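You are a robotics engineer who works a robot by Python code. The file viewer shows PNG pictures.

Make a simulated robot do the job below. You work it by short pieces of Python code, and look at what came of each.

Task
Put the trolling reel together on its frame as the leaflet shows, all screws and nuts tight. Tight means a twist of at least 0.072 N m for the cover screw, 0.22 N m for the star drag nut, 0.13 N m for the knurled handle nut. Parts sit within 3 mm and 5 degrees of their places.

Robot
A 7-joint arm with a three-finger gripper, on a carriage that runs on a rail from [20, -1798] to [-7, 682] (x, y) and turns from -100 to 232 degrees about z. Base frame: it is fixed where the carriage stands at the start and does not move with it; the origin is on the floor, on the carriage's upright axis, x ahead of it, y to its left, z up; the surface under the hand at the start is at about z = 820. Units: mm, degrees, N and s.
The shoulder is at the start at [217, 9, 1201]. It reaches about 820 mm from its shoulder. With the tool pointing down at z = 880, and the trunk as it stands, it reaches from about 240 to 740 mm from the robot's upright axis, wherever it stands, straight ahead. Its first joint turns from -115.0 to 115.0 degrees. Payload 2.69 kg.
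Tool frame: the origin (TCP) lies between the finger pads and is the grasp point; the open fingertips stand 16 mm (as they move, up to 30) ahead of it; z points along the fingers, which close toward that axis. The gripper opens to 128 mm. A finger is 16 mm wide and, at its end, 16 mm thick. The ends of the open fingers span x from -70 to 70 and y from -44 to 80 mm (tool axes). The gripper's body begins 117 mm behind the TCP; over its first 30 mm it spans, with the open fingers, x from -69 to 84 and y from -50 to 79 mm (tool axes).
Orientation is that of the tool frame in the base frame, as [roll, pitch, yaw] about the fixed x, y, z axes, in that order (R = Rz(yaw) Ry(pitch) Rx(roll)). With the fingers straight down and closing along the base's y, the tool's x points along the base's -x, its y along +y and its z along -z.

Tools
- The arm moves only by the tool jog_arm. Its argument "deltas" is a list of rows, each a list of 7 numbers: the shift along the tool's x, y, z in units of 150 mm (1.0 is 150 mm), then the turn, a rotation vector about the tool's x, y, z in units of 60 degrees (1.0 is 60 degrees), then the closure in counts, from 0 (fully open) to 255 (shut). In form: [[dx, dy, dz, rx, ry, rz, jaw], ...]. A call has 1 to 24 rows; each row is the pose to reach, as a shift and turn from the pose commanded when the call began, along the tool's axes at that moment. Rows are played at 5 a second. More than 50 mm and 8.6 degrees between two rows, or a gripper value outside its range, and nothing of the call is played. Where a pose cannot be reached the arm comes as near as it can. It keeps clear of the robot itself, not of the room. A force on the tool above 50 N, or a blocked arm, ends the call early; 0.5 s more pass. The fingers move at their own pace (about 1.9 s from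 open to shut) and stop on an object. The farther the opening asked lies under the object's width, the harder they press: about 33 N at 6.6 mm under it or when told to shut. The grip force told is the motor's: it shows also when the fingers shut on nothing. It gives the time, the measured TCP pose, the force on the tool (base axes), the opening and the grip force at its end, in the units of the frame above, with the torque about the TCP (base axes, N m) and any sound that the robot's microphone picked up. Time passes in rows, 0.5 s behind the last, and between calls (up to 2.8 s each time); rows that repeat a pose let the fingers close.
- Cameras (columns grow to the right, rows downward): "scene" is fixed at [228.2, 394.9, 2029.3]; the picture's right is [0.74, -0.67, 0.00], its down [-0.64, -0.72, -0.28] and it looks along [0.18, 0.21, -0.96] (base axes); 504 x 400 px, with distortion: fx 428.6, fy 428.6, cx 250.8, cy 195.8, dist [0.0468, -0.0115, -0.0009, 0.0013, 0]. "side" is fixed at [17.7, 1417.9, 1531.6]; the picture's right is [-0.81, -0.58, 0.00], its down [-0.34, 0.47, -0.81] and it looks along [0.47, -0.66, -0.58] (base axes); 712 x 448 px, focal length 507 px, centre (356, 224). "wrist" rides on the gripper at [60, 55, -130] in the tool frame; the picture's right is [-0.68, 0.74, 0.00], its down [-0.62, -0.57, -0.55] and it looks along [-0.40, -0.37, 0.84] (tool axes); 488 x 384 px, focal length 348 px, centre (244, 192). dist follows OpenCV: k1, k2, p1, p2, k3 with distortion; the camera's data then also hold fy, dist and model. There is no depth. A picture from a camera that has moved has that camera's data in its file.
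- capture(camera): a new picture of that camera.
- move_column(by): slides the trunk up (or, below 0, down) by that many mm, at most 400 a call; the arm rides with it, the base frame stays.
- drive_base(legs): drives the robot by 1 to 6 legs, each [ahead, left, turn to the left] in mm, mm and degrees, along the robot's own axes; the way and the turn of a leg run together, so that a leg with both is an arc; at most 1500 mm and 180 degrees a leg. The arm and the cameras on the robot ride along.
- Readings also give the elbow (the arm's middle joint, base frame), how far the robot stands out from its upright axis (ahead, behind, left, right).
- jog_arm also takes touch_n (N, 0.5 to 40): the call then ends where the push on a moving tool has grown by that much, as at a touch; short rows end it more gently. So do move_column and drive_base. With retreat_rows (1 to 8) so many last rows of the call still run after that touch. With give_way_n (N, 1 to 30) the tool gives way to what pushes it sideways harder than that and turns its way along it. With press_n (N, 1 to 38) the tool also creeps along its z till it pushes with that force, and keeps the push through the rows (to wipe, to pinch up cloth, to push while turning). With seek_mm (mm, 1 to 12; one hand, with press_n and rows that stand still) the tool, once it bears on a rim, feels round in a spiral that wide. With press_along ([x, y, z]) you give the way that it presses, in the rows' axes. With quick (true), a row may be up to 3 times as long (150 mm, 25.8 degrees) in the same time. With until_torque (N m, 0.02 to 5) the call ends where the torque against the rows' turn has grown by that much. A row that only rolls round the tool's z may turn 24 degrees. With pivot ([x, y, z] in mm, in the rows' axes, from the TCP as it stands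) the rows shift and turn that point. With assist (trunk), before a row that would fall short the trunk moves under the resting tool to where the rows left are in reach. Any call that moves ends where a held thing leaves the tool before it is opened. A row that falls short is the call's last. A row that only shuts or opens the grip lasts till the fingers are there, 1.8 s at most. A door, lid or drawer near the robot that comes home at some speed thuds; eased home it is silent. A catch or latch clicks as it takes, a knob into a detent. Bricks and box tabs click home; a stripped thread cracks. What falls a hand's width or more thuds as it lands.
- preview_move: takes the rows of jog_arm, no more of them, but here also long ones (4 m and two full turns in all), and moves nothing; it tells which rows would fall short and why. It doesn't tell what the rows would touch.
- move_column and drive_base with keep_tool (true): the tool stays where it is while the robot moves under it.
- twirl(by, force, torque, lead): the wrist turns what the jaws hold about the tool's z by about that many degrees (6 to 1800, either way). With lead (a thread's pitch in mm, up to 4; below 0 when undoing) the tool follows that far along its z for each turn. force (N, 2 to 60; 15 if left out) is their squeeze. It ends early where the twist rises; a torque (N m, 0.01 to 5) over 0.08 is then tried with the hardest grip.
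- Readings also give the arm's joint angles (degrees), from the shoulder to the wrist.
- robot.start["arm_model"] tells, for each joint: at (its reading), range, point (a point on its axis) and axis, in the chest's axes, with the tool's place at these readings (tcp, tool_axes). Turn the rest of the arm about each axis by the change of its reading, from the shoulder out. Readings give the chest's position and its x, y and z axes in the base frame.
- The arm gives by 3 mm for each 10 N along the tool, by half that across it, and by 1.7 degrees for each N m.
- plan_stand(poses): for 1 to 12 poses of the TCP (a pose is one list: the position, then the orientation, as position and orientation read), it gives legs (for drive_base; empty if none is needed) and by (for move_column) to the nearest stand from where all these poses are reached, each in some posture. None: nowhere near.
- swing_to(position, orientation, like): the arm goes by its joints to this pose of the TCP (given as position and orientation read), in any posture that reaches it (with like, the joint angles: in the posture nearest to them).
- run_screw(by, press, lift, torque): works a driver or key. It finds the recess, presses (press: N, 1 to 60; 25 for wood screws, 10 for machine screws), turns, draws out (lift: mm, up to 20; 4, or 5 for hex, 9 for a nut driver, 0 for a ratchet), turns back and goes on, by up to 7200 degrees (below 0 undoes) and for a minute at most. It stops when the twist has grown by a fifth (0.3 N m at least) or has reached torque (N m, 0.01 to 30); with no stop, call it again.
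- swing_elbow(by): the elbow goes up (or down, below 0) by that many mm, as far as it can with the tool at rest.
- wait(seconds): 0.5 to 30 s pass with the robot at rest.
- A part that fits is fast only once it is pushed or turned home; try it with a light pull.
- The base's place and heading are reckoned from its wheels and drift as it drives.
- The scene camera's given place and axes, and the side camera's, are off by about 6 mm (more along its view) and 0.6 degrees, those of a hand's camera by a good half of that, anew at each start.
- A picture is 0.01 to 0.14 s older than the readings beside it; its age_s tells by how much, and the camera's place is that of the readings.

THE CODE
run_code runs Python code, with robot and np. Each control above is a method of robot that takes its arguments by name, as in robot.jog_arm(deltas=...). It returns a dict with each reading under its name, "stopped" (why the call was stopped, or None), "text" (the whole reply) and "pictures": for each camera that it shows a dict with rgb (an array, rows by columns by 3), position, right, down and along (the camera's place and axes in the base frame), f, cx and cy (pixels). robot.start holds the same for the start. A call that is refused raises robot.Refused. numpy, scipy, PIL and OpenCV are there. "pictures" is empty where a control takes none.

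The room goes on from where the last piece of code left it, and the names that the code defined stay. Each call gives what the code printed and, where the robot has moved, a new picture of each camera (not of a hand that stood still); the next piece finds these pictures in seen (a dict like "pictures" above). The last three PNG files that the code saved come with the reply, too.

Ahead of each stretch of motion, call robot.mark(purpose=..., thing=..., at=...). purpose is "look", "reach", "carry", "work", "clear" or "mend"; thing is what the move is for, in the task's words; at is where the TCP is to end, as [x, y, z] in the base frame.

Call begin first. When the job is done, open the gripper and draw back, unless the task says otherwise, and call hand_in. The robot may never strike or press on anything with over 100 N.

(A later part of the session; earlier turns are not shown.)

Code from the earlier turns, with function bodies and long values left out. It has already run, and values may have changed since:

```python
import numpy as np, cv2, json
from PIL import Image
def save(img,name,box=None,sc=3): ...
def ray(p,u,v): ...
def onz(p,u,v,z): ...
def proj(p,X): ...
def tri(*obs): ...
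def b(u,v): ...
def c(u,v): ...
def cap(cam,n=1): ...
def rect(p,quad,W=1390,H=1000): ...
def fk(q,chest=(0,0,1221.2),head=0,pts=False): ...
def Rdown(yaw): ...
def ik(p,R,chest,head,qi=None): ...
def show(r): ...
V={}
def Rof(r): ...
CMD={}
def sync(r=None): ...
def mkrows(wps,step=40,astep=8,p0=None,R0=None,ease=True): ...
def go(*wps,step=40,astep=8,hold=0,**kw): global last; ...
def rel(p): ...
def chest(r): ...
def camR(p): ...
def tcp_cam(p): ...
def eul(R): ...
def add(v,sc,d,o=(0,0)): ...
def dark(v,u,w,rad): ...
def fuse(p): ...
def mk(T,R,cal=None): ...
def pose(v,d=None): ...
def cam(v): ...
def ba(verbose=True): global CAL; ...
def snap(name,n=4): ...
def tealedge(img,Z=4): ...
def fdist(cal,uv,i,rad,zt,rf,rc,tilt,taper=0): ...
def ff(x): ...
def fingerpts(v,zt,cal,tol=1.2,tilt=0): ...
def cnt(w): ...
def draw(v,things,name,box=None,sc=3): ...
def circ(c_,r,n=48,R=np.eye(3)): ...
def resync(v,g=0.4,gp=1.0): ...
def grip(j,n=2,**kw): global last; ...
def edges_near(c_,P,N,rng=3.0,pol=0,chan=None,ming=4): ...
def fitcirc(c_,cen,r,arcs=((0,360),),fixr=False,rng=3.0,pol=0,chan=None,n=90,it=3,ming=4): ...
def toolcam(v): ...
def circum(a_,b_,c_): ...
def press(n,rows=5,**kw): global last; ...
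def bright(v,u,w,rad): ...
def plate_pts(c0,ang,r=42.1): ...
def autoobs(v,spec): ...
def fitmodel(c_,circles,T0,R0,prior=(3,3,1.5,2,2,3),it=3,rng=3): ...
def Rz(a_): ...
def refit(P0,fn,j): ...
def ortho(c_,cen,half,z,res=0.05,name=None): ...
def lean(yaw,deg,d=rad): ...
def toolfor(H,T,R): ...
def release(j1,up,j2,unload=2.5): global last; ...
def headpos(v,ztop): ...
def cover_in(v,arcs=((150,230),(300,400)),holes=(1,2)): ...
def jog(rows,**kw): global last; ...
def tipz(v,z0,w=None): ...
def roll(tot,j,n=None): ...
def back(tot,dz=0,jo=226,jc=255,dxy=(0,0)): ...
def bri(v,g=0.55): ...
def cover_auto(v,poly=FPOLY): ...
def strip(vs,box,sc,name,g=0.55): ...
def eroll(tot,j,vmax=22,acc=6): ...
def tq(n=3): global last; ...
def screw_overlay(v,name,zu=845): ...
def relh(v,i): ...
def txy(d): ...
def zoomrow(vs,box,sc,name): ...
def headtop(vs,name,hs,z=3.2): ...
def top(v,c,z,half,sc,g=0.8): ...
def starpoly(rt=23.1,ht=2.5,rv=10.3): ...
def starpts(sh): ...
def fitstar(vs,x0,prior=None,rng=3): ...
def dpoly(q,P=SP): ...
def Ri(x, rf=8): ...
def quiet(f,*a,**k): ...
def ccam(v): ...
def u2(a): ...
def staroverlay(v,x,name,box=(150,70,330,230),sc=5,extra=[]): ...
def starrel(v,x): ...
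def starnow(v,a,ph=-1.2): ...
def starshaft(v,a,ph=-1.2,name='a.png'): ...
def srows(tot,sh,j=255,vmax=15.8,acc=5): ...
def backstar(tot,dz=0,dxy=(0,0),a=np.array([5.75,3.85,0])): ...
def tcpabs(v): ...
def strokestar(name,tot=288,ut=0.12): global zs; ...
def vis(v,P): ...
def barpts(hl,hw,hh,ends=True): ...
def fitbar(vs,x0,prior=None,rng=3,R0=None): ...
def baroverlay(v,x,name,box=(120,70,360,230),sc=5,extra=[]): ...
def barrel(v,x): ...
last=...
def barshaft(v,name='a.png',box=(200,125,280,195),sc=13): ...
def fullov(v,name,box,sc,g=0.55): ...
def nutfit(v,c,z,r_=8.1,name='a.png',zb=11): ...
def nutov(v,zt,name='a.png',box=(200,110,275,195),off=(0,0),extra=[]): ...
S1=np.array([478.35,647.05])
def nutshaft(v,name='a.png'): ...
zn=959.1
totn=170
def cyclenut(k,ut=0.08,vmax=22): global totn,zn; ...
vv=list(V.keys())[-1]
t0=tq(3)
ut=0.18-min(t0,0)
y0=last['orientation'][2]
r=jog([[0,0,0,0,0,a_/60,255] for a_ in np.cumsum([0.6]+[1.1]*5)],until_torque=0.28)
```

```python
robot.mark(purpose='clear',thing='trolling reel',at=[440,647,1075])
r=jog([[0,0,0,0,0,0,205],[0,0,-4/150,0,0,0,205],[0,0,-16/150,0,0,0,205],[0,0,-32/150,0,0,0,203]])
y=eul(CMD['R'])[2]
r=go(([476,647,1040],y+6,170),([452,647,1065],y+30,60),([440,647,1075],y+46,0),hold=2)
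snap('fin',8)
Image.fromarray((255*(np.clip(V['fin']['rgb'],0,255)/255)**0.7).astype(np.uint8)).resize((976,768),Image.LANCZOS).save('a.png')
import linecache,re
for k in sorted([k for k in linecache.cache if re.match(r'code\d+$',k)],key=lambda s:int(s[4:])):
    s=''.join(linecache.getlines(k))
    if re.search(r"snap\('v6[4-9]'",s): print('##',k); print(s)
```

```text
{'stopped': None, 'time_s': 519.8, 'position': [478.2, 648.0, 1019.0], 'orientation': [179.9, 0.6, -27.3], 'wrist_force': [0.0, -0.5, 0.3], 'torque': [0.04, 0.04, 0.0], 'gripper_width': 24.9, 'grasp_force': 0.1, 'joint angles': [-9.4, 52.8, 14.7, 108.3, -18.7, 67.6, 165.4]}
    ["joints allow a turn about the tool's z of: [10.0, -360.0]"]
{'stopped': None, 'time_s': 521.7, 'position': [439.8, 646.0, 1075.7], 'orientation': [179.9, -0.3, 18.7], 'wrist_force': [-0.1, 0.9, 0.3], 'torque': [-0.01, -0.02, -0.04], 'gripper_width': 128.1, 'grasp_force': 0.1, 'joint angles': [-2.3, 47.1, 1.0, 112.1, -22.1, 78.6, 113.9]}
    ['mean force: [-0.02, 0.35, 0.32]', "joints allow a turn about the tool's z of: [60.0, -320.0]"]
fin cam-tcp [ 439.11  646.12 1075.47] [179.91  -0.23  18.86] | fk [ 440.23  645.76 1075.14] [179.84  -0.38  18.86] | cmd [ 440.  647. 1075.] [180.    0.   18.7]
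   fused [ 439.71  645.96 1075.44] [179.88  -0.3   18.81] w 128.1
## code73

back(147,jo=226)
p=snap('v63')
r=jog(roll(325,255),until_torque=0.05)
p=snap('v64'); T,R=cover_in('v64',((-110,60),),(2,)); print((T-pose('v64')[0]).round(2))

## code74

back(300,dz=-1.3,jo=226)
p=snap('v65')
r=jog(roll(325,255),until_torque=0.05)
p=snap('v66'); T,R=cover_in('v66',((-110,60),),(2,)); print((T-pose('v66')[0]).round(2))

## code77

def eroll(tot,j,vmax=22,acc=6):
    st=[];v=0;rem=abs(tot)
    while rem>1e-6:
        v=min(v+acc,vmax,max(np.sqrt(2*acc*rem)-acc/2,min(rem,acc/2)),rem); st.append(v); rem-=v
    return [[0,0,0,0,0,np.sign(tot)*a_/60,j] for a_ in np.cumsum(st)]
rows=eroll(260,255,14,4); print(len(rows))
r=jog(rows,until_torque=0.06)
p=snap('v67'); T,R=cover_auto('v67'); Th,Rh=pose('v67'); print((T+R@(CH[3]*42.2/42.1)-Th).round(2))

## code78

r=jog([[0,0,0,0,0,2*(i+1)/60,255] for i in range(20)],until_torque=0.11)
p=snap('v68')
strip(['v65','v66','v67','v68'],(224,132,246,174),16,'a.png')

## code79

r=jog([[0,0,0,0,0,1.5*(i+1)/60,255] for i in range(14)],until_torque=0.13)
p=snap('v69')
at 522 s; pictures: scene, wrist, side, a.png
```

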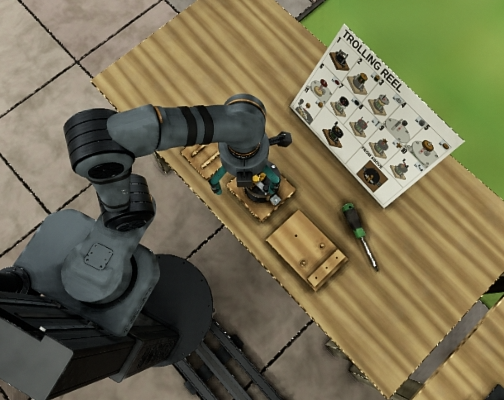

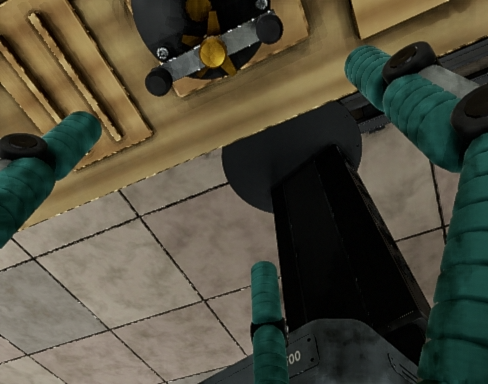

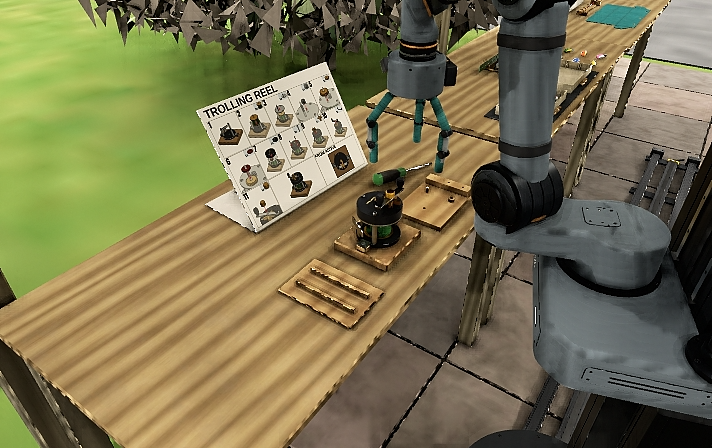

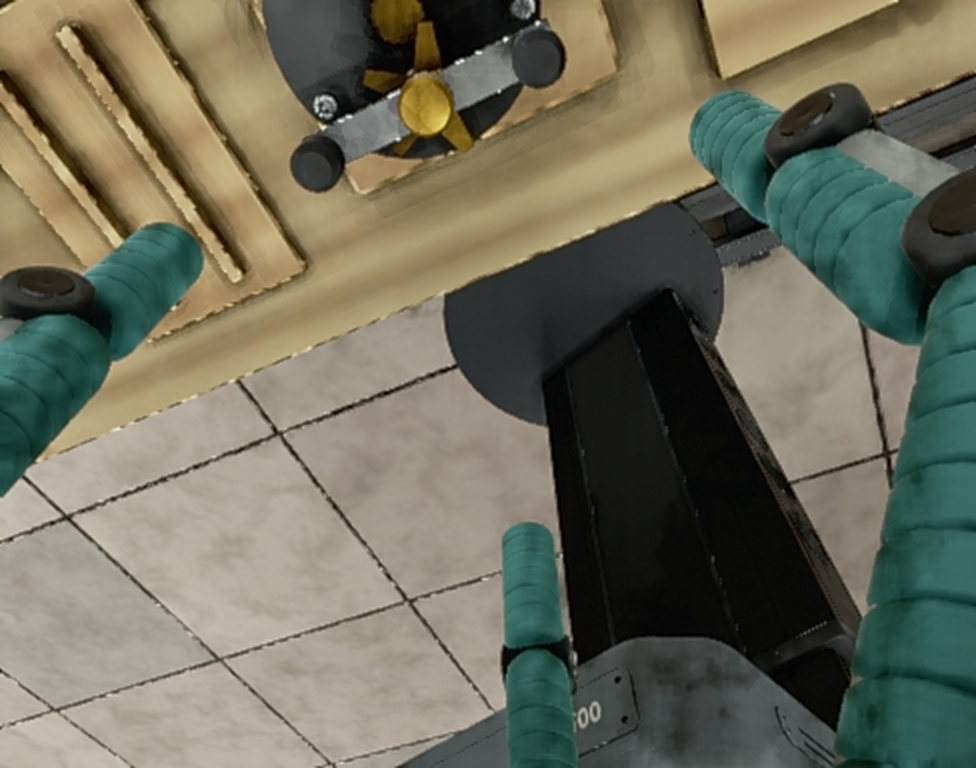

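```python
c_=cam('fin')
x=fitbar(['fin'],[*S1,954.6,90.8,46.5,6.9,3.0],prior=np.array([5,5,.01,10,.2,.2,.01]))
a_=top('fin',(490,647),954.6,62,8,0.7); cv2.line(a_,(int((478.35-490+62)*8+0.8/57.3*496),992),(int((478.35-490+62)*8-0.8/57.3*496),0),(255,0,255),1); Image.fromarray(a_).save('a.png')
def big(p,box,sc): return Image.fromarray(np.clip(p['rgb'],0,255).astype(np.uint8)).crop(box).resize(((box[2]-box[0])*sc,(box[3]-box[1])*sc),Image.LANCZOS)
s0=robot.start['pictures']; 
o=Image.new('RGB',(2*300*2,2*300)); o.paste(big(s0['scene'],(170,10,470,310),2),(0,0)); o.paste(big(seen['scene'],(170,10,470,310),2),(600,0)); o.save('b.png')
sd=[robot.capture(camera='side')['pictures']['side']['rgb'].astype(float) for _ in range(6)]
big({'rgb':np.mean(sd,0)},(330,170,430,275),9).save('c.png')
```

```text
[477.6  647.34 954.6   90.63  46.39   6.95   3.  ] [0.09 0.25 0.01 0.25 0.24 0.08 0.01] 0.27
at 522 s; pictures: a.png, b.png, c.png
```

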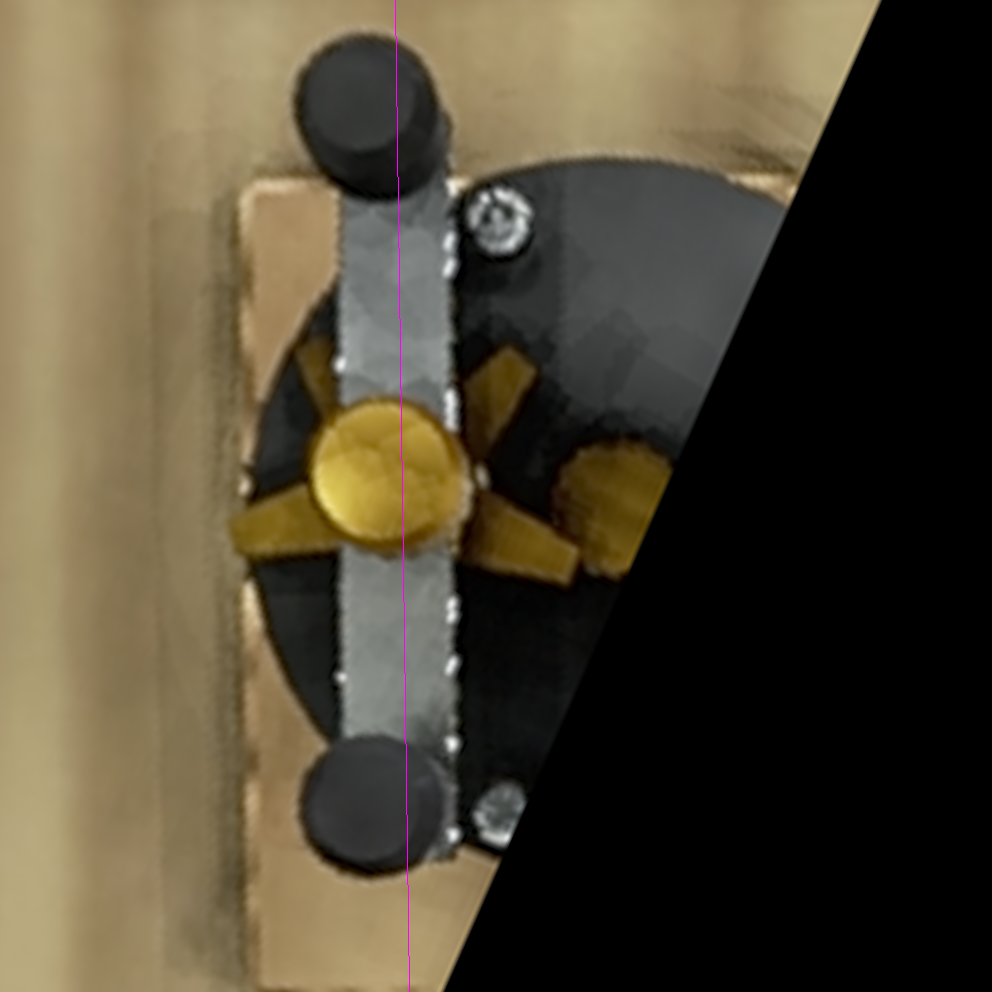

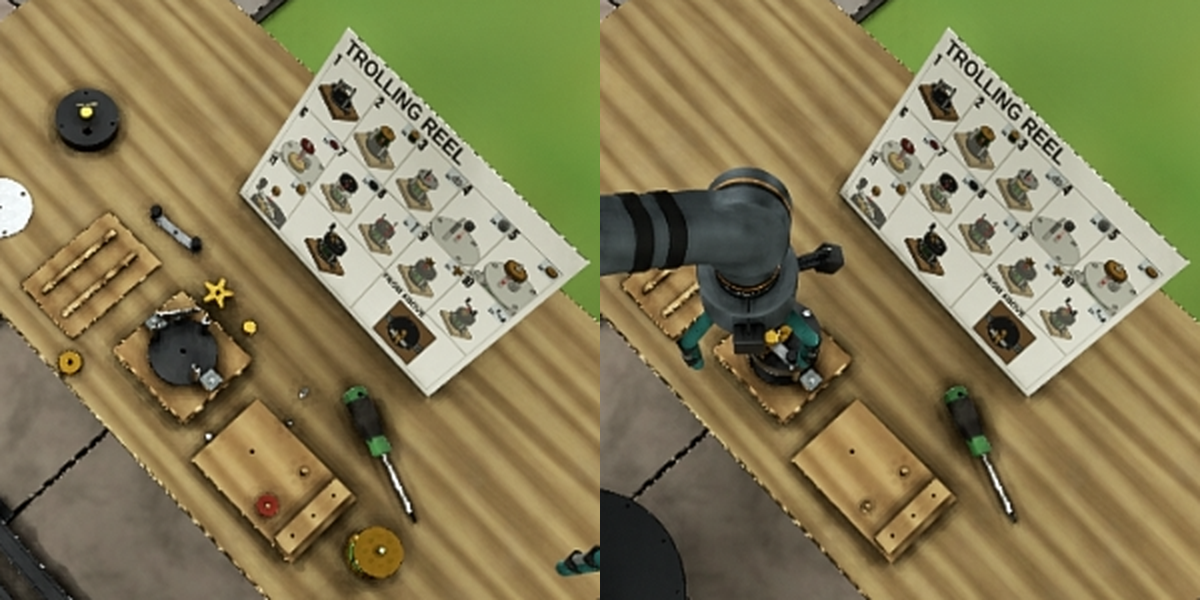

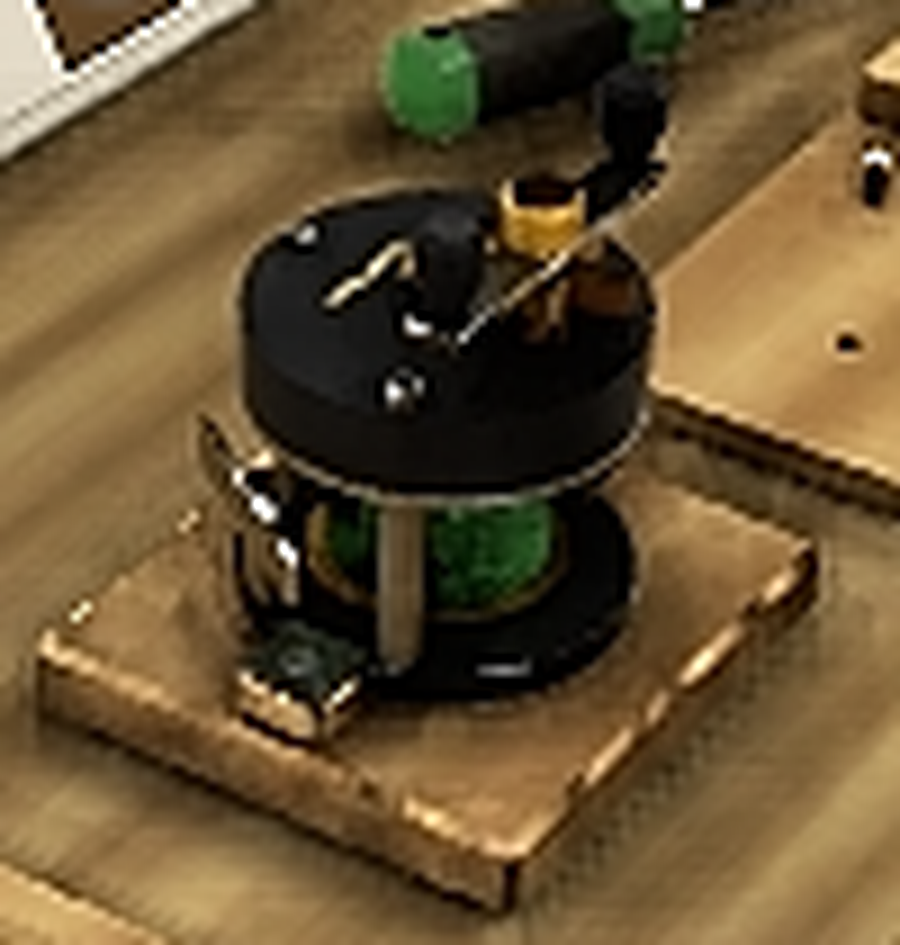

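Request:
hand_in()

```text
Handed in.
```

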